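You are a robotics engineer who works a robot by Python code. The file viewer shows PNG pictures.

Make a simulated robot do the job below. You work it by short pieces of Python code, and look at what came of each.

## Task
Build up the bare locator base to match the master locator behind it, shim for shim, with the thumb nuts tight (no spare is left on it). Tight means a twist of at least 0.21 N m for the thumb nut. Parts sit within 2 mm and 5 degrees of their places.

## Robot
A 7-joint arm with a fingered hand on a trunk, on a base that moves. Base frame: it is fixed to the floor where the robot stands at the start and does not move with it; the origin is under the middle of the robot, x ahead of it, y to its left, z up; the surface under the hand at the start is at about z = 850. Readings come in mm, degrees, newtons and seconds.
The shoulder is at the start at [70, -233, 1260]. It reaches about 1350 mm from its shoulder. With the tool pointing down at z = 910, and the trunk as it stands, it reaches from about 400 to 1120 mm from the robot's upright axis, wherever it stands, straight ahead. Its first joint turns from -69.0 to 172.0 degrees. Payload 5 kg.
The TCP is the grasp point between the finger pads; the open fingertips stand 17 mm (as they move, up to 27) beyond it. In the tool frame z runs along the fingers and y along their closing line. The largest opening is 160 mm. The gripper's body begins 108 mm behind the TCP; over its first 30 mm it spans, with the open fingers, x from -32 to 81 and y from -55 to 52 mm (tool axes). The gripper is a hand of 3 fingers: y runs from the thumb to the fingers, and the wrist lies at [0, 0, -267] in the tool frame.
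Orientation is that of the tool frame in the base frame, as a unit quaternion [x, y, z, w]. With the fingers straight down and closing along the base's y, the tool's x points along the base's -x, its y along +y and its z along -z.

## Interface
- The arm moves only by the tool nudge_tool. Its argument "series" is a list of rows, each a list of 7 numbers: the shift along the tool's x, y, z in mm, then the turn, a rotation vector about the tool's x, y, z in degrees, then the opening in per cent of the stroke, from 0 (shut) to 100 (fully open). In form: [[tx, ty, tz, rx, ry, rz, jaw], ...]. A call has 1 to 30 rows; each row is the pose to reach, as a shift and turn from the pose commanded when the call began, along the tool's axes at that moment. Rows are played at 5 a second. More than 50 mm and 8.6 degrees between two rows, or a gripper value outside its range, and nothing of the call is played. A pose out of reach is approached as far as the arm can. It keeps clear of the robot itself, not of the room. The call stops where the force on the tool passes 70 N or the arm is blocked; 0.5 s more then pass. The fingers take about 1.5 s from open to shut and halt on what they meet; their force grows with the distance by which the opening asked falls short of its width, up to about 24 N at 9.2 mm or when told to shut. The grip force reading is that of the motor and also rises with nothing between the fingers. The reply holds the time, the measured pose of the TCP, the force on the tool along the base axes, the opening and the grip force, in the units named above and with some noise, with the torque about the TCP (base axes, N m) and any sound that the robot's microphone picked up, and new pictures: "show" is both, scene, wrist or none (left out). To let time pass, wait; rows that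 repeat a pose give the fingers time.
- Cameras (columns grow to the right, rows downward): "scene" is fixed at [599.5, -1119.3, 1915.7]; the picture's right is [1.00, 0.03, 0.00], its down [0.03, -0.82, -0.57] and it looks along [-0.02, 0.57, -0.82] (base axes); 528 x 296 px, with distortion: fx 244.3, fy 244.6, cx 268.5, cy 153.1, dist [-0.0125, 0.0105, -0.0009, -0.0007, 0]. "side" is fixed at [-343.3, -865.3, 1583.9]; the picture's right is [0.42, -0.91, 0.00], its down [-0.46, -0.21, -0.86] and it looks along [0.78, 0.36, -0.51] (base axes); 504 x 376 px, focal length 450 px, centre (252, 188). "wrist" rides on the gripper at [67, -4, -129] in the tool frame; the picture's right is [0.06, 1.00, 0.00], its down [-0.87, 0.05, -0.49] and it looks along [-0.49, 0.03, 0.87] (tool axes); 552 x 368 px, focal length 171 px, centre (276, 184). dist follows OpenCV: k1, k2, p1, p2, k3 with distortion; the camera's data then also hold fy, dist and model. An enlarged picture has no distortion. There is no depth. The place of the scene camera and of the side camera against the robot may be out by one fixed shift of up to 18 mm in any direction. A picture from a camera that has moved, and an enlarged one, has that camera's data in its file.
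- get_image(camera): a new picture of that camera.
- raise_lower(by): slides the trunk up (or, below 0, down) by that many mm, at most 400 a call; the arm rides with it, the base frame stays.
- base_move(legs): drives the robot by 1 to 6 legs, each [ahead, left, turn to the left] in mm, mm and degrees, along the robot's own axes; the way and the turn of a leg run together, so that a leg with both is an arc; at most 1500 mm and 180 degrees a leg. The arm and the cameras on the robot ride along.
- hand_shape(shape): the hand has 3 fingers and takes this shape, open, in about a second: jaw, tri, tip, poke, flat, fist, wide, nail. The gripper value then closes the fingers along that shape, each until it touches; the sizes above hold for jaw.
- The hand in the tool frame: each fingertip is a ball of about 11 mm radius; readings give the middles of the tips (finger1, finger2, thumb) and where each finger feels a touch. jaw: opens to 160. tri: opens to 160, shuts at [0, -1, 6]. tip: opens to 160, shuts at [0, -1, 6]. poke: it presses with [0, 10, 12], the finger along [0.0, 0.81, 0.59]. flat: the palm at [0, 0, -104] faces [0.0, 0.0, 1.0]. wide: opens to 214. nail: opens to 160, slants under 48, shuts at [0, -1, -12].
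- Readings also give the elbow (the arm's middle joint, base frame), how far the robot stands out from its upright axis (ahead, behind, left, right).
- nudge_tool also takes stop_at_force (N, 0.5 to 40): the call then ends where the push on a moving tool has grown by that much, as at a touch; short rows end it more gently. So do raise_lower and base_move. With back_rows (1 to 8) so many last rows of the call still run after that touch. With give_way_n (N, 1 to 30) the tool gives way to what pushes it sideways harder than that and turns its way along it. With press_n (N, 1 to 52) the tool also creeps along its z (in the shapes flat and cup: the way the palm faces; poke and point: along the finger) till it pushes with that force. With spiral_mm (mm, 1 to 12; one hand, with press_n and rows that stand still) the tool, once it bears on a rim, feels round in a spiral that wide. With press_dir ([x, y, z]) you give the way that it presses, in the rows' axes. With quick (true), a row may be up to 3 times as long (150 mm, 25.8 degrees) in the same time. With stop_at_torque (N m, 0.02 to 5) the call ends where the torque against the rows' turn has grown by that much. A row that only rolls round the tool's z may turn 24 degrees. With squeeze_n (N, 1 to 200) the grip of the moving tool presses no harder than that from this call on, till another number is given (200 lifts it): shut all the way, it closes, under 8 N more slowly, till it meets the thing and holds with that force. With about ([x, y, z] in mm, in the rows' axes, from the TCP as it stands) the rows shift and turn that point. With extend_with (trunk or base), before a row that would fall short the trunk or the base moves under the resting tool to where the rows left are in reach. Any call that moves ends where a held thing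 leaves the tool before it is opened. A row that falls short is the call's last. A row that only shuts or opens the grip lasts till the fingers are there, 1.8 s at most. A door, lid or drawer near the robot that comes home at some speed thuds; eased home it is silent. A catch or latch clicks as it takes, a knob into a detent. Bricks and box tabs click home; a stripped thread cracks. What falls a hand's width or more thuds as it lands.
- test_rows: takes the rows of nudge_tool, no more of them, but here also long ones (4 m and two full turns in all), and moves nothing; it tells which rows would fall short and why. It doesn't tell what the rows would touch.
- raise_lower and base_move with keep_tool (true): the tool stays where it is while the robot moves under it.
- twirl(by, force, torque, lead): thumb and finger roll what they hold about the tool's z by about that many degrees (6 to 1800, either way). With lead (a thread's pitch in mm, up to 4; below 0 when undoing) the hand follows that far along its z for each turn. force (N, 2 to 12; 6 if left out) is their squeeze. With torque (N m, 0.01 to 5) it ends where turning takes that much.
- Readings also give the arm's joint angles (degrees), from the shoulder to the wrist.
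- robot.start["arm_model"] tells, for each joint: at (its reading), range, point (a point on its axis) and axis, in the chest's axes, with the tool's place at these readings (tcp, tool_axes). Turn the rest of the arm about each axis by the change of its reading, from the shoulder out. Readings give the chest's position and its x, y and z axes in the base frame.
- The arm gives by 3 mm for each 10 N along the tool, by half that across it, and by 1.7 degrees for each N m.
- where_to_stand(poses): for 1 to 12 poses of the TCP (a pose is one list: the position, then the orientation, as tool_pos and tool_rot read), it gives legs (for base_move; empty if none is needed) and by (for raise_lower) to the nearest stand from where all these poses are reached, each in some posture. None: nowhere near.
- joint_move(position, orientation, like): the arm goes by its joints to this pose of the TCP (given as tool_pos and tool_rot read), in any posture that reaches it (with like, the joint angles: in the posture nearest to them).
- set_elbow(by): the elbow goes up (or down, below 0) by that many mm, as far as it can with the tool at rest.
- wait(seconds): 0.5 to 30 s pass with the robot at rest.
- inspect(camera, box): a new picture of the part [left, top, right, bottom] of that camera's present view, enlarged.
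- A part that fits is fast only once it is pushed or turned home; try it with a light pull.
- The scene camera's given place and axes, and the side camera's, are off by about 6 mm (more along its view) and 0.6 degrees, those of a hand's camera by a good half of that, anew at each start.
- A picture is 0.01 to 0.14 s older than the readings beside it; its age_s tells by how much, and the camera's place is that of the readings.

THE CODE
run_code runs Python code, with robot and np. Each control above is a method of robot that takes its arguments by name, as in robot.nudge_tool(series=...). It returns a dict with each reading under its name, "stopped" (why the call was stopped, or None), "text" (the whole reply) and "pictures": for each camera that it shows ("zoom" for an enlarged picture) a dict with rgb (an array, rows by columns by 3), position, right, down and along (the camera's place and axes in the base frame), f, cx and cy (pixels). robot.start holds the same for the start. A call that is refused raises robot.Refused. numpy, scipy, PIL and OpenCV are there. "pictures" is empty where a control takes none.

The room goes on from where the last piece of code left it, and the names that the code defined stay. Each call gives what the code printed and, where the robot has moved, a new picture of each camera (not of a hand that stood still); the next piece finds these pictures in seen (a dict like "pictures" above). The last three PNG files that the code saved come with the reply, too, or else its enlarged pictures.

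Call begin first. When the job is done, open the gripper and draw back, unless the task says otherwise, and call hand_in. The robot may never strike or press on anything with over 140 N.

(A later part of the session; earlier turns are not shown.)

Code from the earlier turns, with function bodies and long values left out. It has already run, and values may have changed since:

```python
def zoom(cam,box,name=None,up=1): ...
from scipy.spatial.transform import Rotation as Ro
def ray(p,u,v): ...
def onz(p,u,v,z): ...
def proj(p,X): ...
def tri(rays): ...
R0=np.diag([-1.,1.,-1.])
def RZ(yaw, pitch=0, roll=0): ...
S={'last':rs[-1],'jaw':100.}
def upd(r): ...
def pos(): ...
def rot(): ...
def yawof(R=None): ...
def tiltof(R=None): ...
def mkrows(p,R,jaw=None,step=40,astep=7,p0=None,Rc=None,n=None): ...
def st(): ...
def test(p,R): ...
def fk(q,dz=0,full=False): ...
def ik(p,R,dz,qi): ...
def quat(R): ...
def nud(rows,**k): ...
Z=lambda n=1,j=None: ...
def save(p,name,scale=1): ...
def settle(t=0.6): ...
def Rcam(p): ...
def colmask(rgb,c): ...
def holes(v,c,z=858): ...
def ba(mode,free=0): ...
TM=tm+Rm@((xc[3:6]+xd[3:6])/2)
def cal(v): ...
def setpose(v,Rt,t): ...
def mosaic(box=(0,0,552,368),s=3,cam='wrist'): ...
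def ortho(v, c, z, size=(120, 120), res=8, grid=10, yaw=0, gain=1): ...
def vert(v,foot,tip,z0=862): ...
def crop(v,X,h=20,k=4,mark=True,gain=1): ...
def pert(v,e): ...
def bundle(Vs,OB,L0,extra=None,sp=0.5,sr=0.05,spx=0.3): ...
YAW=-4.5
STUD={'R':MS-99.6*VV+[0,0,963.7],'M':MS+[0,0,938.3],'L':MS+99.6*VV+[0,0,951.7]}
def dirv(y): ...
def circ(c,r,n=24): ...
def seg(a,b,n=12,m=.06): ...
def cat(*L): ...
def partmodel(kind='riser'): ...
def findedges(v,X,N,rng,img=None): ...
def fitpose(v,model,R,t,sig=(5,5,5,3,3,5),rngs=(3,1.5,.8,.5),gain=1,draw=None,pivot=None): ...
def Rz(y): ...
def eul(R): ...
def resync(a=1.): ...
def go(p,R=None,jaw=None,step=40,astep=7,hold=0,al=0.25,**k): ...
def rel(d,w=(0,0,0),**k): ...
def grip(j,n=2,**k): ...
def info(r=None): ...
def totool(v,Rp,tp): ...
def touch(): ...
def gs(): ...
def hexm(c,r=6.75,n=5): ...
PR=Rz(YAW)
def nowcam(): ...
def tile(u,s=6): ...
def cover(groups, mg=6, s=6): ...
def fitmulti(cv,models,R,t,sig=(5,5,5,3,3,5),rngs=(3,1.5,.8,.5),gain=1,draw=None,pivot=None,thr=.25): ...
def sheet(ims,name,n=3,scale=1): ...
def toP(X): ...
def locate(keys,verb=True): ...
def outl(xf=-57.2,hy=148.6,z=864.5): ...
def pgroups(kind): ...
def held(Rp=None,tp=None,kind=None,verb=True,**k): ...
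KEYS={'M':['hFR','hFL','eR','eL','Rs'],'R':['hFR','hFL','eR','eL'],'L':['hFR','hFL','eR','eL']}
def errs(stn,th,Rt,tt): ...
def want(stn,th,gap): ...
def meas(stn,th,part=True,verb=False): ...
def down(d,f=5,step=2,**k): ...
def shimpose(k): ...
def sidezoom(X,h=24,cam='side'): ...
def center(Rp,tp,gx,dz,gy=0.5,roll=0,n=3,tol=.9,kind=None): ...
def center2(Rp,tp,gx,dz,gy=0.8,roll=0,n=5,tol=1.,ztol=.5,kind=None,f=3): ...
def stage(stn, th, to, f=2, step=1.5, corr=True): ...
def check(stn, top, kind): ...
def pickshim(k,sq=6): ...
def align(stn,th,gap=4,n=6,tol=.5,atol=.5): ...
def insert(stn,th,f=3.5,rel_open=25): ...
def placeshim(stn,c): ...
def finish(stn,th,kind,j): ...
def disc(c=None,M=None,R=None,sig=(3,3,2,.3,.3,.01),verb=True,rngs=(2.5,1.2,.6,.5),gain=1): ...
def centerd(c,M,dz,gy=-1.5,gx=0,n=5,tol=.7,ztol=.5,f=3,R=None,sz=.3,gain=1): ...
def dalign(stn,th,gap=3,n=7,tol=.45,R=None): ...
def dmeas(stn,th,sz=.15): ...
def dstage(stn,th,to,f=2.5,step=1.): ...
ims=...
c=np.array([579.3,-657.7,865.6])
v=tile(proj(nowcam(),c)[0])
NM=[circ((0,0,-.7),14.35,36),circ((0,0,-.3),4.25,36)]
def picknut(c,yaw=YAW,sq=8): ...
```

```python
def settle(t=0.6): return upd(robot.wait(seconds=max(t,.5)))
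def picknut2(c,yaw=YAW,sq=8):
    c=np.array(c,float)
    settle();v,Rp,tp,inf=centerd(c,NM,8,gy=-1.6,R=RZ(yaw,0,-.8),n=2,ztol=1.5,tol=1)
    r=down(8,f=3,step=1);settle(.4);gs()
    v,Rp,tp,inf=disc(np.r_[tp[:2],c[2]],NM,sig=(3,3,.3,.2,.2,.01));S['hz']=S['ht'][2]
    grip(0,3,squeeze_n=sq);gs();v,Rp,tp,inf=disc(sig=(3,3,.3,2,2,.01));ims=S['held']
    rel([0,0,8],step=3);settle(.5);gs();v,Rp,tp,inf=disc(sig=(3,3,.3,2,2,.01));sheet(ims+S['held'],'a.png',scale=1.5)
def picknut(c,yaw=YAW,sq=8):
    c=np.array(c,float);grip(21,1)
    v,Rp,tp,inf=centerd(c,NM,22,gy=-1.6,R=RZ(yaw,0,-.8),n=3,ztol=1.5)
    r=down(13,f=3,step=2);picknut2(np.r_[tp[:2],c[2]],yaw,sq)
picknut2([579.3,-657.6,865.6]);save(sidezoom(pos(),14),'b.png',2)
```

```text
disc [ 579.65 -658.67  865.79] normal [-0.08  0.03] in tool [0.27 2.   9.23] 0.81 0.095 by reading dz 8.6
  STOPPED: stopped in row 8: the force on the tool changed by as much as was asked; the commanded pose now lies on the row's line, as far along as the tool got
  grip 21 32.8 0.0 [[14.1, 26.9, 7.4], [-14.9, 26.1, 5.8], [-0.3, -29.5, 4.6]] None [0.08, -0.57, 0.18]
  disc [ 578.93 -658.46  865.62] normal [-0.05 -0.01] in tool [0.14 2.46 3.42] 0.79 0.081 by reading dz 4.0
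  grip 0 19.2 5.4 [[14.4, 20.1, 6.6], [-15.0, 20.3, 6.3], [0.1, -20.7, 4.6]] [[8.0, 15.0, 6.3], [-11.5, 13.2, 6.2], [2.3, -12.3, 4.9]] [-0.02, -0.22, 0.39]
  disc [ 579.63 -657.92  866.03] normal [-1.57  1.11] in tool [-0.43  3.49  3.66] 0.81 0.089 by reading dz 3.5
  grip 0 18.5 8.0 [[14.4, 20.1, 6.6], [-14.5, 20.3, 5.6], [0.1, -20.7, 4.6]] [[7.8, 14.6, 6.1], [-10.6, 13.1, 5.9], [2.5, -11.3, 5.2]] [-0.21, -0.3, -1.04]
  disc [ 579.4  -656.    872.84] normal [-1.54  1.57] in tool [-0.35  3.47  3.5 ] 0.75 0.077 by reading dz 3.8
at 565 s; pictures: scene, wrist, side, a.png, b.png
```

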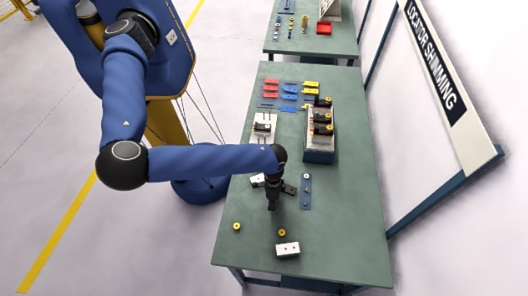

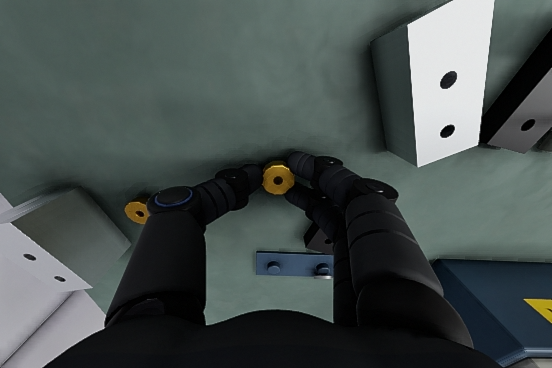

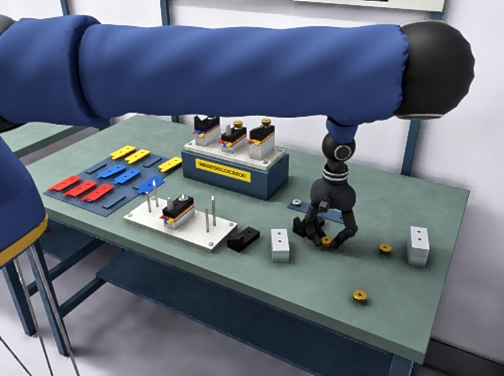

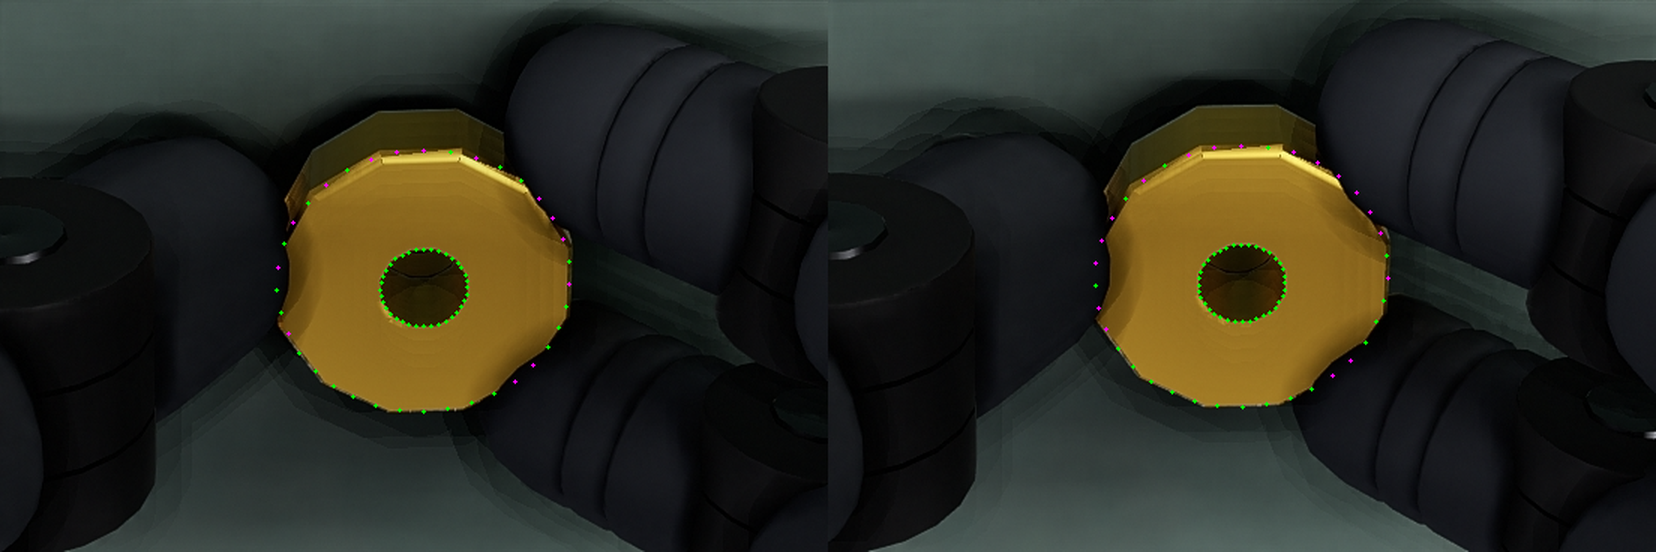

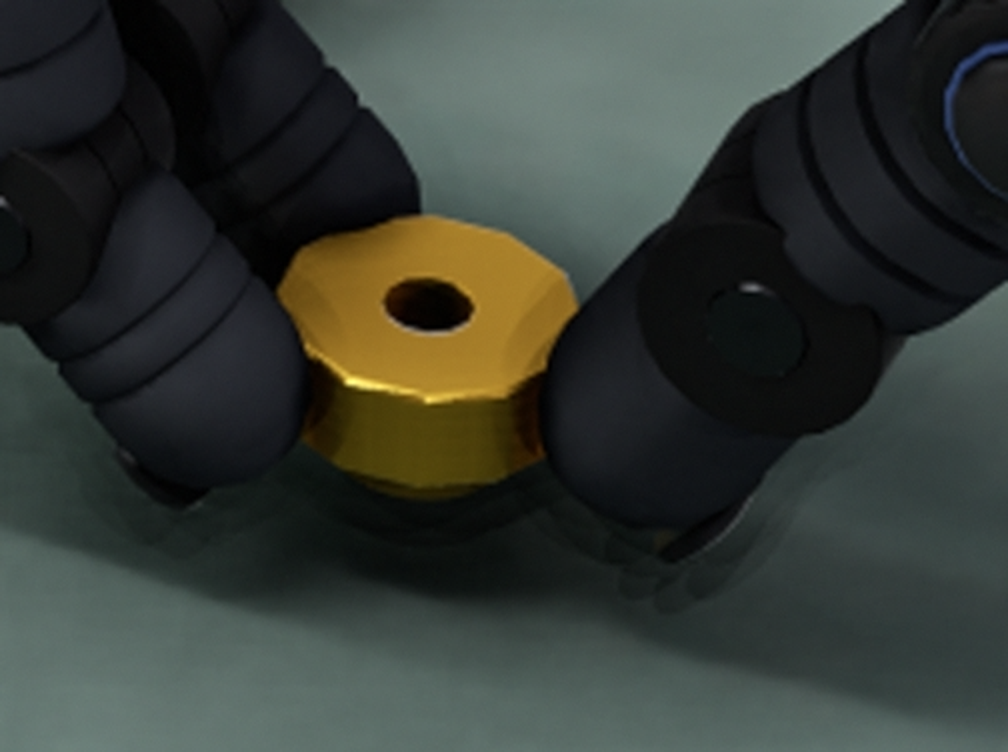

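```python
def nutmodel(ph,view,hb=9.5,Rf=14.25,rh=4.15):
    # view: horizontal direction toward the camera in the nut's frame (deg); ph: direction of one flat
    L=[];tag=[]
    for k in range(12):
        a=np.radians(ph+30*k);n=np.array([np.cos(a),np.sin(a),0]);t=np.array([-n[1],n[0],0]);c=np.cos(a-np.radians(view))
        for R_,z,tg in ([(Rf,-hb,0)] if c>.4 else ([(Rf-.1,-.55,1)] if c<.1 else []))+([(rh,-.5,2)] if c<0 else [(rh+.05,-.4,3)]):
            h=R_*np.tan(np.radians(15));m=5 if R_>8 else 3
            L.append(seg(n*R_-t*h+[0,0,z],n*R_+t*h+[0,0,z],m,.2));tag+=[tg]*m
    return cat(*L),np.array(tag)
def nutfit(v,c,R,sig,ph=None,**k):
    d=R.T@(v['position']-c);view=np.degrees(np.arctan2(d[1],d[0]));best=None
    for p in ([ph] if ph is not None else np.arange(0,30,6)):
        M,tag=nutmodel(p,view,**k);R_,t_,inf=fitmulti([(v,0,np.arange(len(tag)))],[M],R,c,sig=sig,rngs=(1.5,.8,.5,.4),draw='held',thr=.15)
        if best is None or inf['inl']>best[2]['inl']: best=(R_,t_,inf,p,tag,S['held'])
    S['held']=best[5];return best[:5]
for hb in (9,10):
    R_,t_,inf,p,tag=nutfit(v,np.array([579.3,-657.6,865.6]),np.eye(3),(2,2,.1,.01,.01,6),hb=hb)
    print(hb,t_,eul(R_),p,inf['inl'],inf['rms'],[np.median(inf['e'][tag==i]).round(2) for i in range(4)])
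    R_,t_,inf,p,tag=nutfit(v,t_,np.eye(3),(2,2,.5,3,3,6),hb=hb)
    print(hb,t_,eul(R_),p,inf['inl'],inf['rms'],[np.median(inf['e'][tag==i]).round(2) for i in range(4)])
sheet(S['held'],'a.png',scale=2)
```

```text
9 [ 579.51 -657.56  865.71] [-5.87 -0.    0.  ] 12 0.65 0.077 [np.float64(-0.69), np.float64(-0.09), np.float64(-0.07), np.float64(-0.08)]
9 [ 578.71 -657.53  867.42] [0.32 0.67 0.24] 6 0.7 0.068 [np.float64(-0.62), np.float64(-0.03), np.float64(-0.06), np.float64(-0.02)]
10 [ 579.5  -657.56  865.71] [-5.79 -0.    0.  ] 12 0.65 0.078 [np.float64(-0.6), np.float64(-0.09), np.float64(-0.07), np.float64(-0.08)]
10 [ 578.16 -657.5   868.65] [-0.69  1.88  0.09] 6 0.88 0.071 [np.float64(-0.1), np.float64(-0.04), np.float64(-0.05), np.float64(0.01)]
at 565 s; pictures: a.png
```

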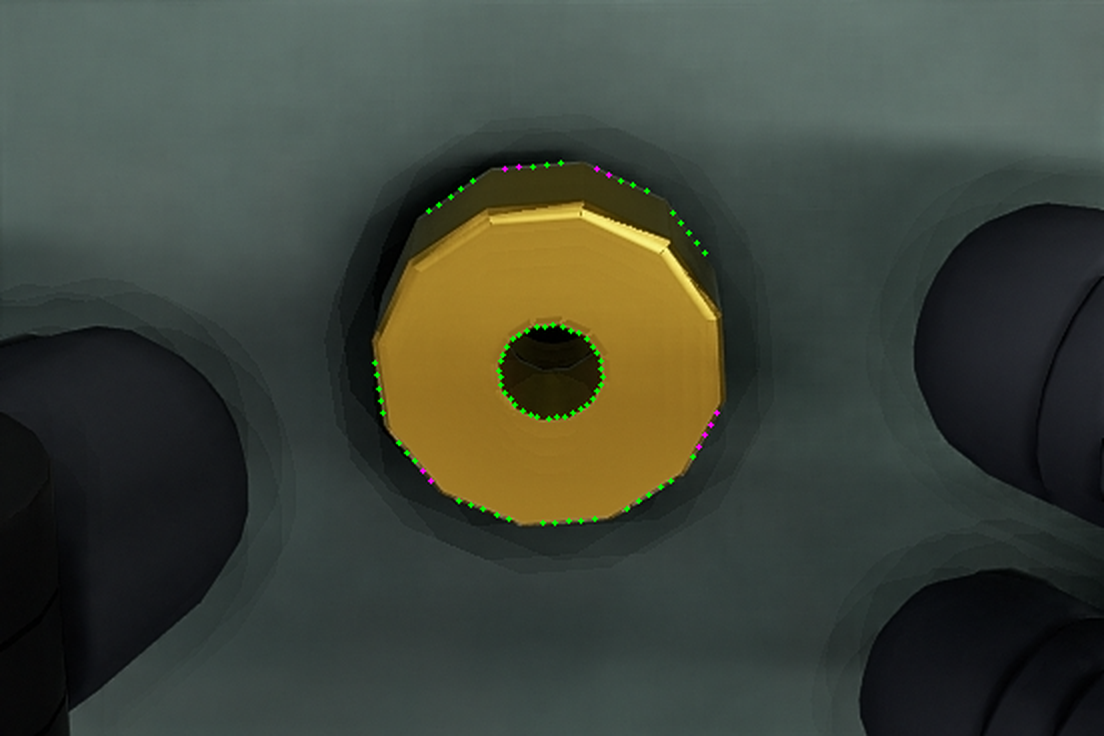

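```python
NK=dict(hb=11,Rf=14.36,rh=4.23)
for sg in [(2,2,.05,.01,.01,6),(2,2,.05,3,3,6)]:
    R_,t_,inf,p,tag=nutfit(v,np.array([579.3,-657.6,865.6]),np.eye(3),sg,**NK)
    print(t_,eul(R_),p,inf['inl'],inf['rms'],[np.median(inf['e'][tag==i]).round(2) for i in range(4)])
def nut(c=None,sz=.08,st_=3,verb=True):
    if c is None:
        ht=S['ht'];ht=TM+(ht-TM)*(S['hz']-TM[2])/(ht[2]-TM[2]);w=tile(proj(nowcam(),pos()+rot()@ht)[0]);c=w['t']+w['Rt']@ht;R=w['Rt']@R0
    else: w=tile(proj(nowcam(),c)[0]);R=np.eye(3)
    Xa=cat(*NM);_,c,_=fitmulti([(w,0,np.arange(72))],[Xa],R,c,sig=(3,3,.05,.1,.1,.01),rngs=(3,1.5,.8))
    R_,t_,inf,p,tag=nutfit(w,c,R,(2,2,sz,st_,st_,6),**NK)
    S['hR']=w['Rt'].T@R_;S['ht']=w['Rt'].T@(t_-w['t']);ph=(p+eul(R_)[0])%30
    if verb: print('  nut',t_,'normal',np.degrees(R_[:2,2]),'phase %.1f'%ph,'in tool',S['ht'],np.degrees(S['hR'][:2,2]),inf['inl'])
    return w,R_,t_,inf
nut();ims=S['held']
rel([0,0,40],step=10);go([580,-650,1020],YAW,step=25);go([560,-430,1020],YAW,step=30);go([STUD['M'][0],STUD['M'][1]-3,1020],YAW,step=30);gs()
go(STUD['M']+[0,-3.5,32],RZ(YAW,0,-.8),step=15);settle()
nut();sheet(ims+S['held'],'a.png',scale=1.5)
```

```text
[ 579.48 -657.55  865.62] [0.55 0.   0.  ] 6 0.74 0.071 [np.float64(-0.2), np.float64(-0.04), np.float64(-0.03), np.float64(0.05)]
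[ 579.52 -657.58  865.63] [ 4.73  1.38 -0.04] 0 0.77 0.069 [np.float64(-0.09), np.float64(-0.11), np.float64(-0.04), np.float64(-0.01)]
  nut [ 579.42 -656.    872.98] normal [-0.02  2.6 ] phase 28.3 in tool [-0.38  3.47  3.36] [0.2  3.14] 0.84
  grip 0 18.4 8.1 [[14.4, 20.1, 6.6], [-14.5, 20.3, 5.6], [0.1, -20.7, 4.6]] [[7.8, 13.9, 6.1], [-10.7, 13.0, 5.8], [2.0, -11.4, 4.6]] [0.2, -0.5, -1.2]
  nut [ 536.83 -257.11  968.32] normal [-0.56  0.33] phase 27.7 in tool [-0.52  2.73  3.38] [0.81 1.06] 0.8
at 574 s; pictures: scene, wrist, side, a.png
```

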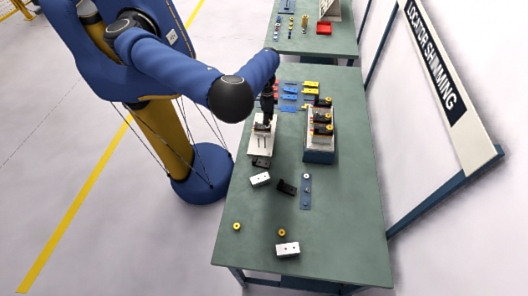

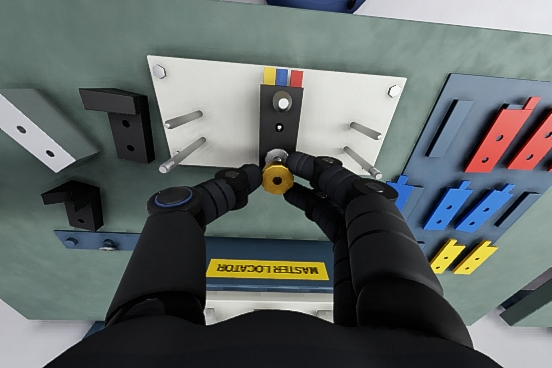

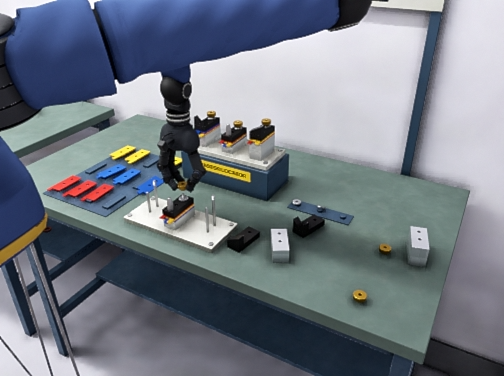

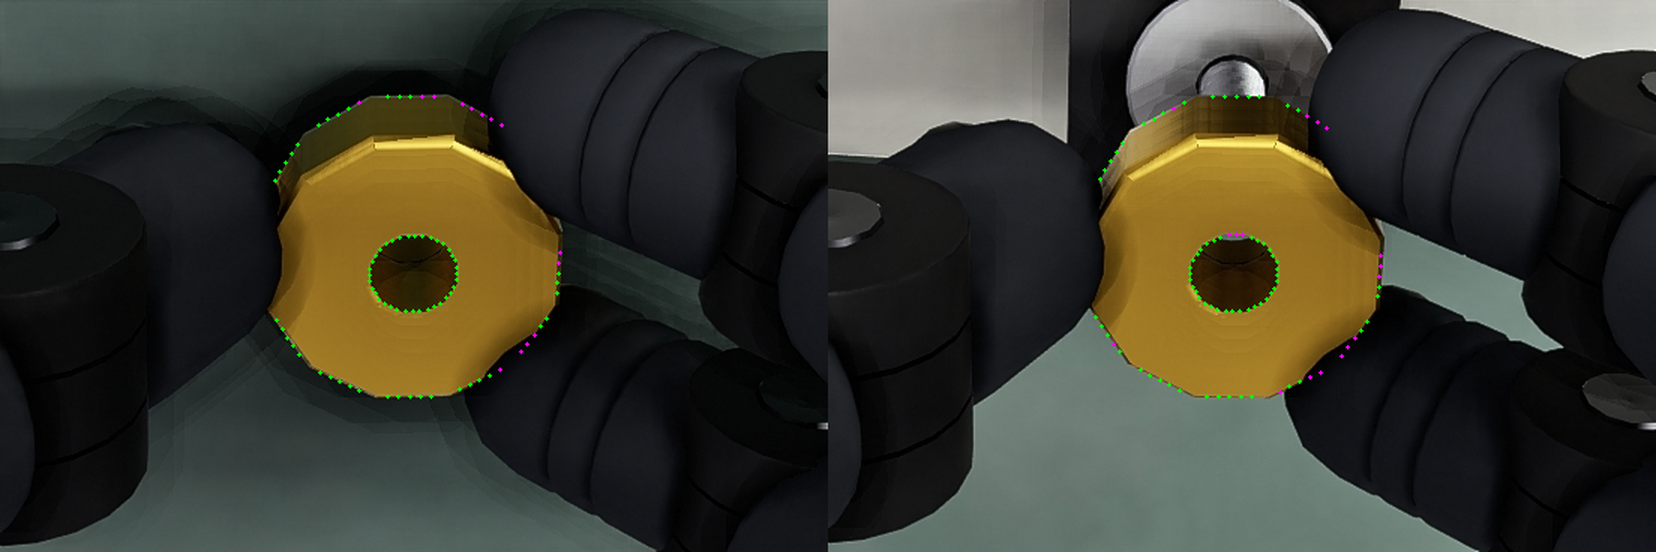

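```python
NK['hb']=11.4
def nmeas(stn,th=16,sz=.08):
    w,R_,t_,inf=nut(verb=False,sz=sz)
    Rt,tt,inf2,cv=locate(KEYS[stn],verb=False);Rp=Rt@S['hR'];tp=tt+Rt@S['ht']
    es=PR.T@(tp+Rp@[0,0,-th]-STUD[stn]);print('  err',es,'tilt',np.degrees((PR.T@Rp)[:2,2]),'in tool',S['ht'],inf['inl'],'| loc',tt-pos(),int(inf2['ok'].sum()),'F',S['last'].get('mean force',S['last']['wrist_force']))
    S['m']=(Rt,tt,es,es,np.degrees((PR.T@Rp)[:2,2]));return S['m']
def nalign(stn,gap=2.5,n=8,tol=.4,R=None):
    R=RZ(YAW,0,-.5) if R is None else R
    for i in range(n+1):
        Rt,tt,es,_,a=nmeas(stn);w=Ro.from_matrix(R@Rt.T).as_rotvec(degrees=True)
        if np.hypot(*es[:2])<tol and abs(es[2]-gap)<1.5 and np.linalg.norm(w)<.7: return True
        if i==n: return np.hypot(*es[:2])<.9
        d=PR@(np.array([0,0,gap])-es);rel(d*(1 if np.linalg.norm(d)>2.5 else .7),w*.7,step=8);settle(.5)
if nalign('M'):
    r=down(10,f=2.5,step=.7);settle();nmeas('M');gs()
sheet(S['held'],'a.png',scale=1.5);save(sidezoom(STUD['M'],14),'b.png',2)
```

```text
err [ 2.7  -0.85 13.8 ] tilt [-0.94  0.02] in tool [-0.55  2.74  3.43] 0.83 | loc [-1.29 -0.46 -0.61] 91 F [-0.27, -0.19, -0.49]
  err [-0.88  0.59  2.87] tilt [0.57 0.08] in tool [-0.6   2.93  3.46] 0.83 | loc [-0.22  0.04  0.68] 92 F [0.43, -0.12, -0.4]
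  err [-0.56 -0.89  2.31] tilt [-0.05  0.31] in tool [-0.55  2.9   3.41] 0.8 | loc [-0.82 -0.94  0.2 ] 92 F [0.13, 0.11, -0.82]
  err [-1.02  0.2   1.73] tilt [1.09 0.58] in tool [-0.58  2.92  3.46] 0.81 | loc [-0.17 -0.08  1.07] 92 F [-0.56, 0.17, -0.74]
  err [0.28 0.04 2.22] tilt [0.57 0.52] in tool [-0.58  2.93  3.45] 0.81 | loc [-1.26 -0.85  1.34] 92 F [0.05, -0.03, -1.03]
  err [-0.14 -0.05 -7.71] tilt [1.15 0.48] in tool [-0.38  3.23  3.5 ] 0.76 | loc [0.75 0.05 0.26] 94 F [0.12, -0.6, -1.63]
  grip 0 17.9 8.0 [[15.2, 20.1, 7.0], [-14.3, 20.0, 5.1], [0.1, -20.7, 4.6]] [[7.9, 14.7, 6.8], [-9.9, 12.7, 5.9], [2.0, -12.1, 5.5]] [0.12, -0.6, -1.63]
at 583 s; pictures: scene, wrist, side, a.png, b.png
```

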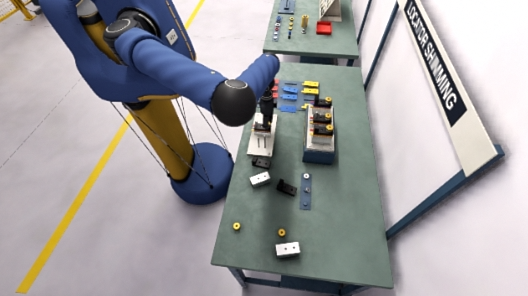

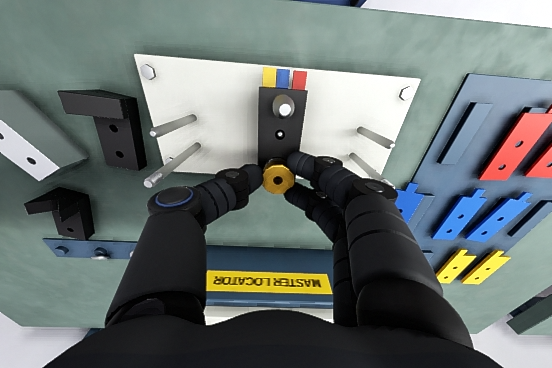

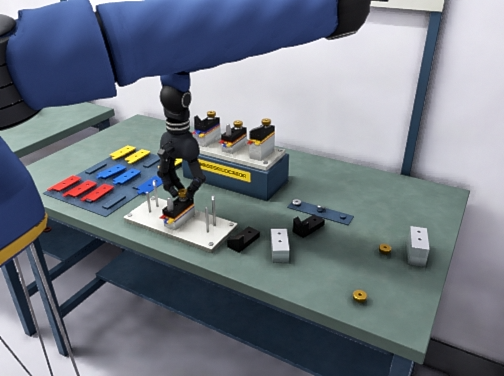

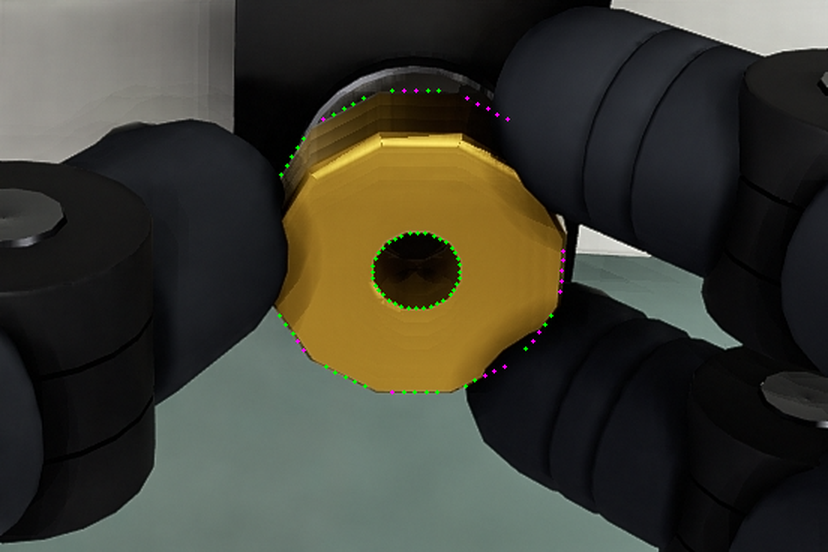

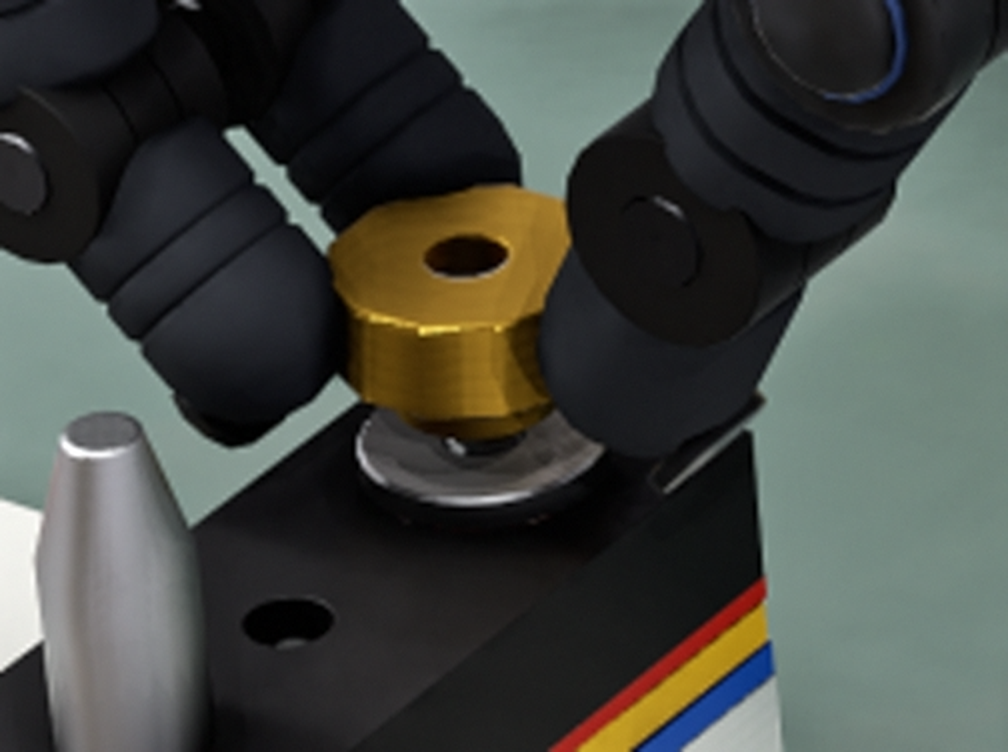

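```python
r=down(9,f=3,step=.7);settle();nmeas('M');gs();print(r['text'])
save(sidezoom(STUD['M'],14),'b.png',2)
```

```text
STOPPED: stopped in row 4: the force on the tool changed by as much as was asked; the commanded pose now lies on the row's line, as far along as the tool got
  err [ 0.05 -0.11 -8.  ] tilt [0.92 0.72] in tool [-0.8   3.44  3.49] 0.8 | loc [0.74 0.06 0.25] 94 F [0.83, -0.35, -0.35]
  grip 0 17.7 8.4 [[15.3, 19.0, 7.2], [-14.3, 20.0, 5.1], [0.1, -20.7, 4.6]] [[8.3, 14.8, 7.5], [-10.9, 12.2, 6.4], [2.0, -11.4, 5.3]] [0.83, -0.35, -0.35]
clock: 583.9
tool_pos: [532.4, -259.4, 949.7]
tool_rot: [0.04, 0.999, 0.004, 0.001]
wrist_force: [0.4, 0.5, -0.6]
wrist_torque: [0.0, -0.01, 0.0]
opening: 17.3
gripper_force: 8.2
shape: tip
fingertips: [[15.3, 19.0, 7.2], [-14.3, 20.0, 5.1], [0.1, -20.7, 4.6]]
touch: [[8.0, 14.9, 7.1], [-11.2, 12.5, 5.9], [1.9, -11.2, 4.8]]
joint angles: [99.0, 42.7, -116.6, 127.5, -69.3, -7.2, 86.8]
elbow: [468.1, -650.3, 1463.1]
joints allow a turn about the tool's z of: [80.0, -260.0]
trunk travel left (down, up): [-803.0, 137.0]
robot x, y, heading: [-44.1, -63.1, 0.3]
stands out: [645.0, 280.0, 280.0, 689.0]
chest position: [-34.9, -69.6, 1411.8]
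chest axes: [[1.0, 0.0067, -0.0042], [-0.0067, 1.0, 0.0041], [0.0043, -0.004, 1.0]]
stopped in row 4: the force on the tool changed by as much as was asked; the commanded pose now lies on the row's line, as far along as the tool got
at 584 s; pictures: scene, wrist, side, b.png
```

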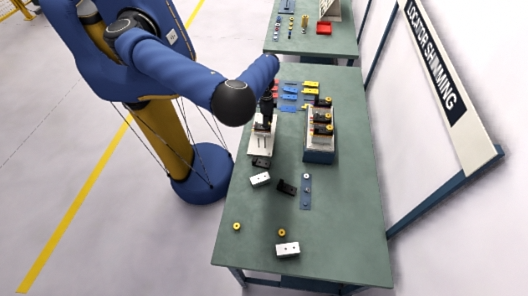

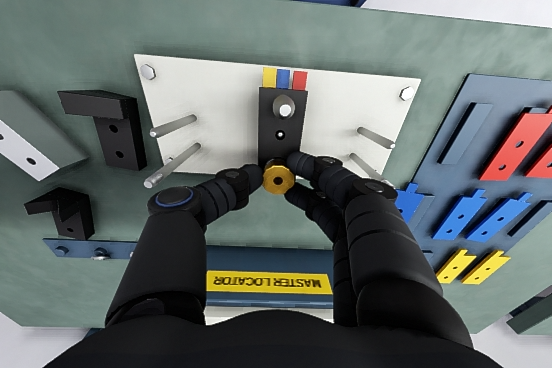

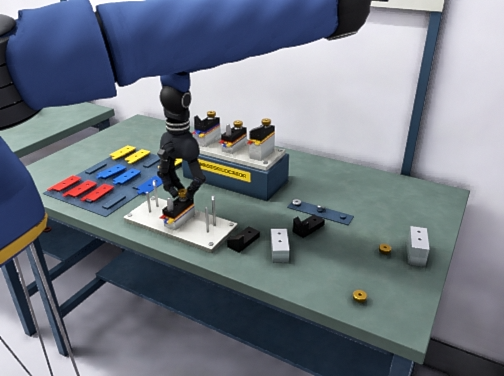

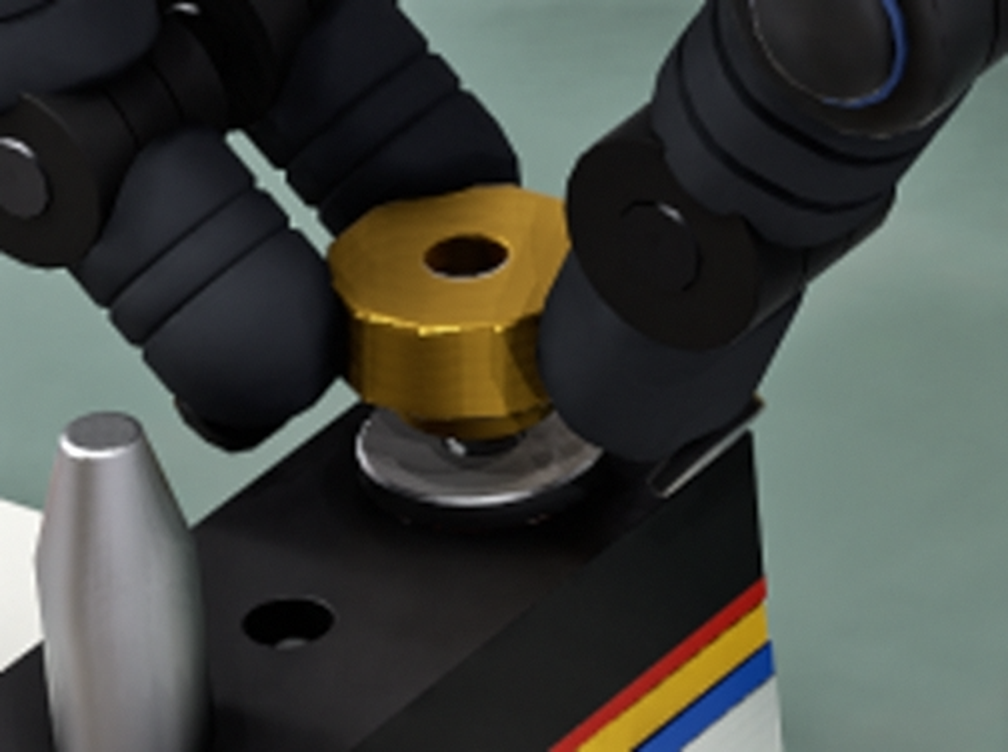

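```python
def nutz(stn,z0):
    # height of the nut standing on the stud's axis, from where its hole lies along the line of sight
    Rt,tt,inf2,cv=locate(KEYS[stn],verb=False)
    c=STUD[stn].copy();c[2]=z0;w=tile(proj(nowcam(),c)[0]);w=setpose(w,Rt,tt)
    _,c,_=fitmulti([(w,0,np.arange(72))],[cat(*NM)],np.eye(3),c,sig=(.05,1,4,.1,.1,.01),rngs=(3,1.5,.8))
    R_,t_,inf,p,tag=nutfit(w,c,np.eye(3),(.03,.5,3,.3,.3,6),**NK)
    print('  nut top %.2f'%t_[2],'off',(t_-STUD[stn])[:2],'phase %.1f'%((p+eul(R_)[0])%30),inf['inl'],'in tool',Rt.T@(t_-tt))
    S['nt']=(Rt,tt,t_);return t_[2]
z=nutz('M',946.4)
r=upd(robot.twirl(by=360,force=6,torque=0.12,lead=1.25));print(r['text']);resync()
z=nutz('M',z-1);sheet(S['held'],'a.png',scale=1.5);save(sidezoom(STUD['M'],14),'b.png',2)
```

```text
nut top 946.77 off [0.02 0.04] phase 27.2 0.74 in tool [-0.51  3.4   3.01]
clock: 610.7
tool_pos: [534.2, -258.2, 949.0]
tool_rot: [0.038, 0.999, 0.007, 0.001]
wrist_force: [-0.5, -0.5, 0.6]
mean force: [-0.14, 0.04, 0.02]
wrist_torque: [0.01, -0.02, -0.01]
opening: 25.5
gripper_force: 0.1
shape: tip
fingertips: [[15.0, 24.4, 6.9], [-15.5, 23.0, 6.6], [0.0, -25.2, 5.5]]
touch: [-, -, [2.3, -14.2, 4.7]]
joint angles: [83.3, 45.8, -95.5, 126.7, -83.9, -10.2, 85.2]
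elbow: [451.7, -674.1, 1357.2]
trunk travel left (down, up): [-803.0, 137.0]
robot x, y, heading: [-44.1, -63.1, 0.3]
stands out: [653.0, 280.0, 280.0, 698.0]
chest position: [-35.1, -70.9, 1409.9]
chest axes: [[1.0, 0.0067, -0.0041], [-0.0067, 1.0, 0.0042], [0.0041, -0.0041, 1.0]]
fingers rolled: 360.0
strokes: 3
  nut top 945.39 off [ 0.03 -0.1 ] phase 26.4 0.77 in tool [0.28 0.45 3.65]
at 611 s; pictures: scene, wrist, side, a.png, b.png
```

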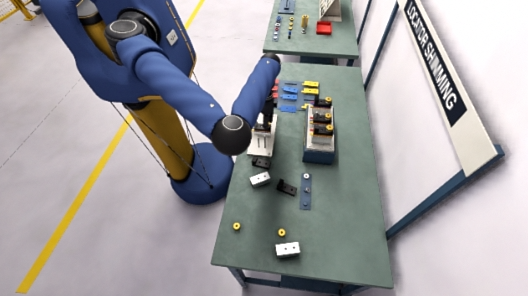

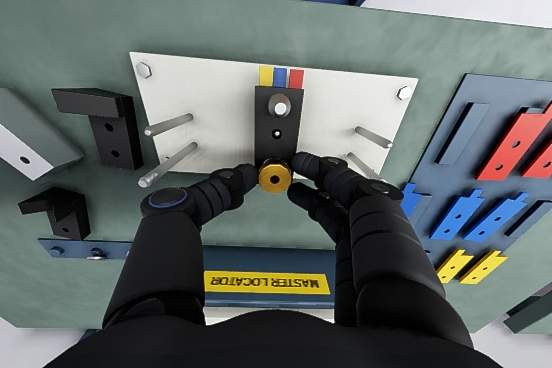

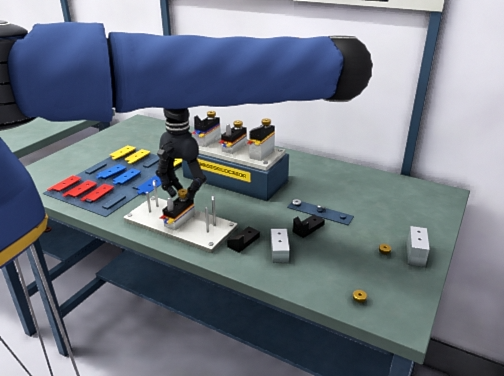

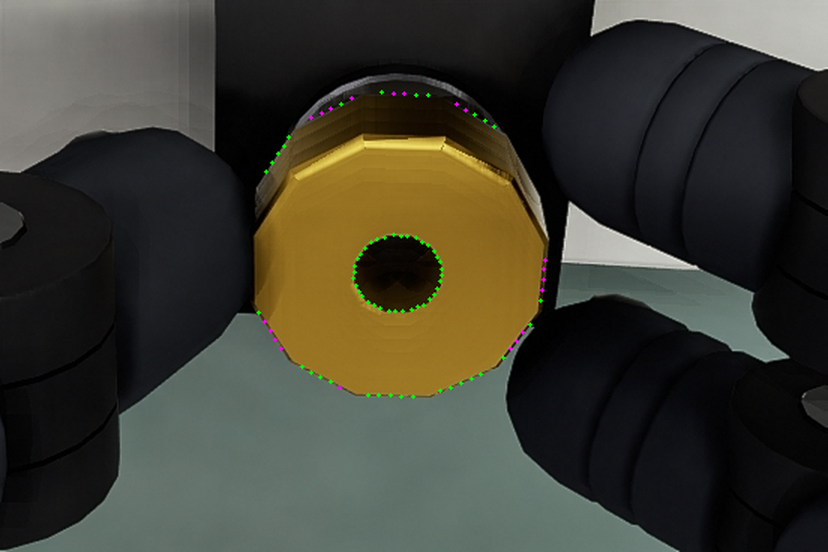

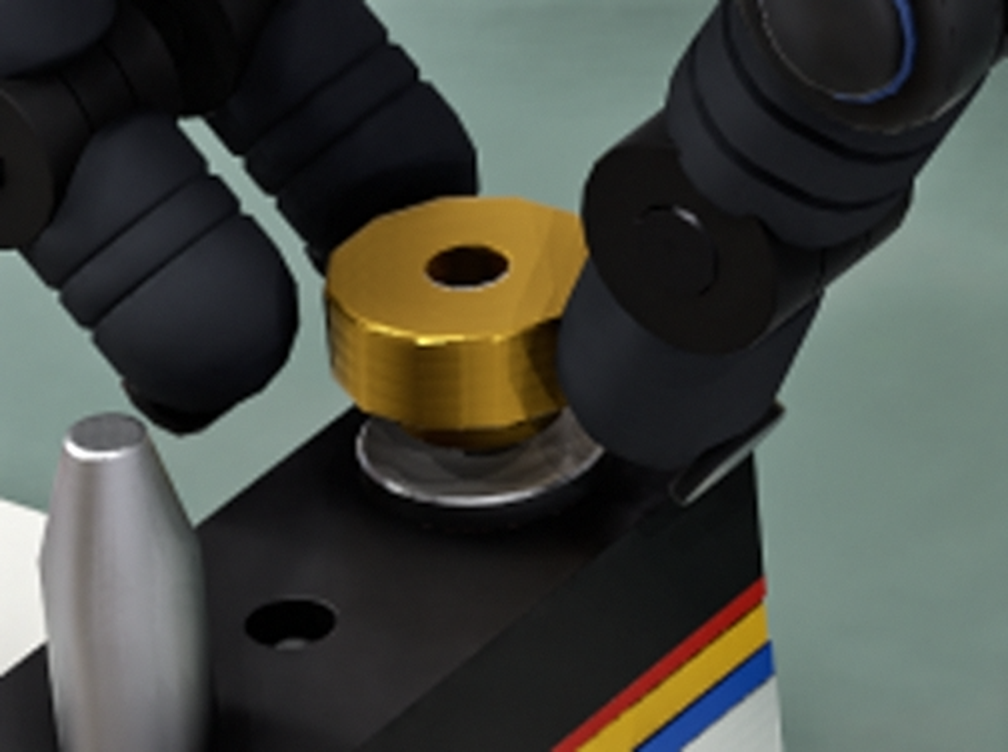

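```python
r=upd(robot.set_elbow(by=110));resync();st()
def axis_torque(r=None):
    r=S['last'] if r is None else r
    F=np.array(r.get('mean force',r['wrist_force']));T=np.array(r['wrist_torque']);d=(S['axis']-pos())/1000;d[2]=0
    return T[2]-np.cross(d,F)[2]
def nutcenter(stn,z,hz=2.5,gy=1.8,n=2,tol=.8):
    # open hand, neutral yaw: put the nut at (0,gy,hz) in the tool
    for i in range(n+1):
        z=nutz(stn,z);Rt,tt,c=S['nt'];R=RZ(YAW,0,-.5);d=c-R@[0,gy,hz]-tt;w=Ro.from_matrix(R@Rt.T).as_rotvec(degrees=True)
        if np.linalg.norm(d)<tol or i==n: break
        rel(d*.8,w*.7,step=3);settle()
    S['axis']=S['cp']+(c-tt)+(tt-tt);S['axis'][2]=0
    S['ncp']=S['cp'].copy();S['ncR']=S['cR'].copy();S['noff']=R@[0,gy,0]
    S['axis']=S['cp']+S['noff']
    return z
def roll_to(a,dz=0,astep=8,**k):
    # a: degrees clockwise from the neutral pose, about the nut's axis
    Q=Rz(-a);p=S['axis']-Q@S['noff'];p[2]=S['ncp'][2]-dz
    return go(p,Q@S['ncR'],astep=astep,al=0,**k)
def strokes(n,A=48,tq=.11,sq=8):
    dz=0
    for i in range(n):
        grip(19,1);roll_to(-A,dz);grip(0,2,squeeze_n=sq);g=(S['last']['opening'],S['last']['gripper_force'],S['last']['wrist_force'])
        r=roll_to(A,dz+.3,stop_at_torque=tq);dz+=1.25*2*A/360
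        print('  stroke',i,g,'yaw %.1f'%yawof(),'Tz %.2f'%axis_torque(),r['wrist_force'])
        if r['stopped']: break
    grip(19,1);roll_to(0,dz);settle();return bool(r['stopped'])
grip(19,1)
z=nutcenter('M',z)
done=strokes(4);z=nutcenter('M',z-1.3);st()
```

```text
t 612.4 pos [ 534.1 -258.4  949. ] yaw -4.36 tilt [0.15 0.8 ] F [-0.5, -0.5, 0.2] T [-0.03, 0.0, 0.03] op 26.5 gf 0.0 J [98.9, 42.6, -116.3, 127.4, -69.3, -7.1, 86.7]
  nut top 945.36 off [ 0.03 -0.11] phase 26.3 0.78 in tool [0.18 0.21 3.7 ]
  nut top 945.36 off [ 0.02 -0.11] phase 28.9 0.79 in tool [0.33 1.41 2.36]
  stroke 0 (16.3, 6.1, [0.5, -1.2, 1.1]) yaw -52.6 Tz 0.04 [3.6, -1.0, -0.9]
  stroke 1 (16.3, 5.7, [0.8, -1.1, 0.0]) yaw -52.6 Tz 0.01 [0.4, -2.4, 0.4]
  stroke 2 (21.8, 4.4, [-0.3, 2.5, -0.5]) yaw -52.5 Tz -0.01 [2.8, 0.6, 1.8]
  stroke 3 (17.3, 6.5, [0.4, -0.7, 0.4]) yaw -52.7 Tz -0.01 [3.1, -2.1, 0.8]
  nut top 944.14 off [ 0.02 -0.1 ] phase 13.8 0.76 in tool [0.17 1.15 2.36]
t 650.5 pos [ 534.2 -257.2  946.4] yaw -4.47 tilt [-0.09  0.69] F [-0.8, -0.3, -1.1] T [0.0, -0.02, -0.02] op 30.5 gf 0.1 J [95.1, 42.8, -114.8, 126.0, -69.8, -9.4, 85.5]
at 650 s; pictures: scene, wrist, side, 1388_zoom.png, 1389_zoom.png, 1390_zoom.png
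```

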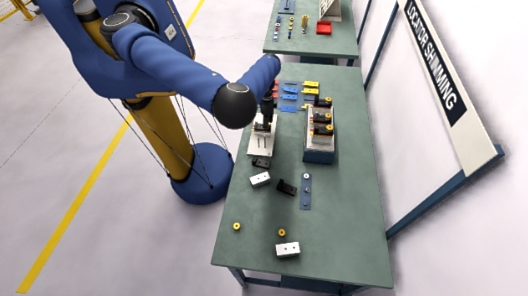

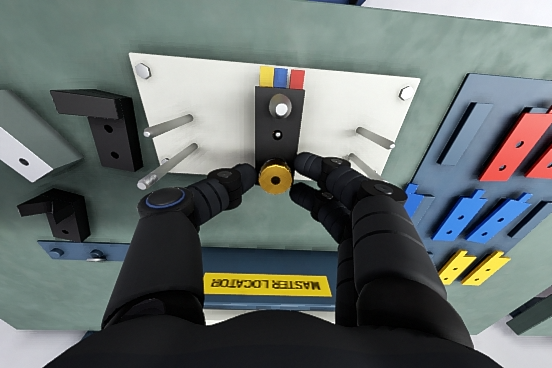

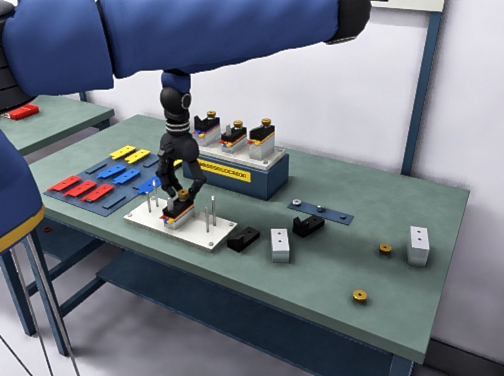

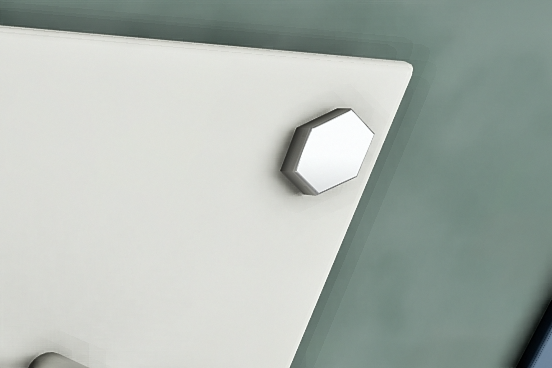

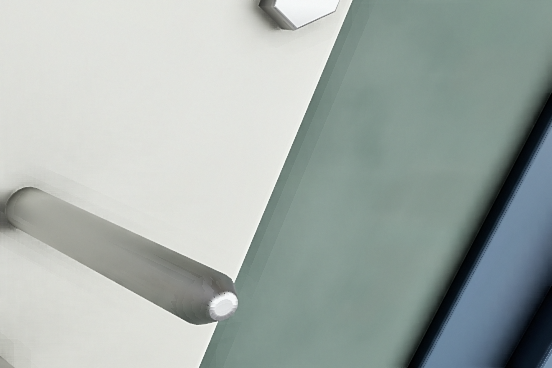

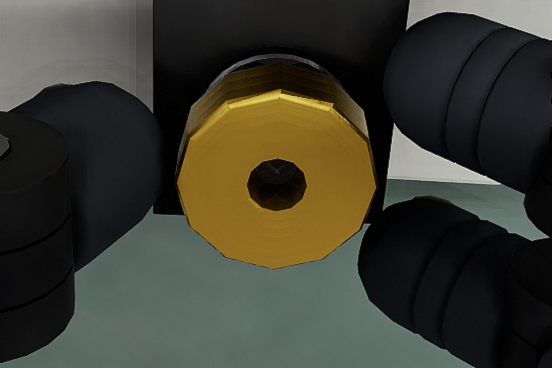

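```python
for k in range(5):
    done=strokes(4);z=nutcenter('M',z-(.6 if done else 1.25))
    if done: break
st();save(sidezoom(STUD['M']-[0,0,8],14),'b.png',2)
```

```text
stroke 0 (18.8, 8.0, [0.4, 0.4, -0.4]) yaw -52.5 Tz 0.02 [-0.7, -0.6, 1.1]
  stroke 1 (17.9, 8.3, [1.6, -1.7, 0.0]) yaw -52.4 Tz 0.06 [-0.3, -2.7, 0.6]
  stroke 2 (19.8, 5.1, [1.4, -0.7, -0.1]) yaw -52.5 Tz 0.04 [1.8, -2.9, 1.4]
  stroke 3 (18.9, 7.7, [1.5, -1.7, 0.2]) yaw -52.6 Tz 0.02 [3.0, -2.7, 0.3]
  nut top 942.82 off [ 0.02 -0.11] phase 13.3 0.77 in tool [-0.32  0.71  2.86]
  nut top 942.93 off [0.02 0.1 ] phase 13.0 0.77 in tool [-0.11  1.95  2.36]
  stroke 0 (18.5, 6.1, [1.1, -3.0, 0.1]) yaw -52.2 Tz 0.05 [-1.2, 0.3, 0.2]
  stroke 1 (19.9, 5.6, [1.1, -0.2, -0.2]) yaw -52.4 Tz 0.02 [-3.7, -0.3, 1.9]
  stroke 2 (20.5, 6.0, [0.0, 0.3, 0.0]) yaw -52.3 Tz 0.09 [-2.5, -0.1, 1.1]
  STOPPED: stopped in row 5: the torque grew by the amount asked; the commanded pose is now the measured one
  stroke 3 (19.5, 8.2, [0.3, -1.0, -0.4]) yaw 15.3 Tz 0.02 [0.0, -1.2, 1.0]
  nut top 941.88 off [ 0.01 -0.25] phase 23.7 0.78 in tool [1.21 4.2  2.45]
  nut top 941.94 off [ 0.03 -0.05] phase 25.9 0.79 in tool [-0.01  1.49  2.7 ]
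t 720.1 pos [ 534.7 -257.3  944.3] yaw -4.59 tilt [0.01 0.34] F [0.5, 0.2, 0.0] T [-0.05, 0.01, -0.05] op 29.2 gf 0.1 J [92.5, 42.7, -114.3, 124.9, -69.9, -11.4, 84.8]
at 720 s; pictures: scene, wrist, side, b.png
```

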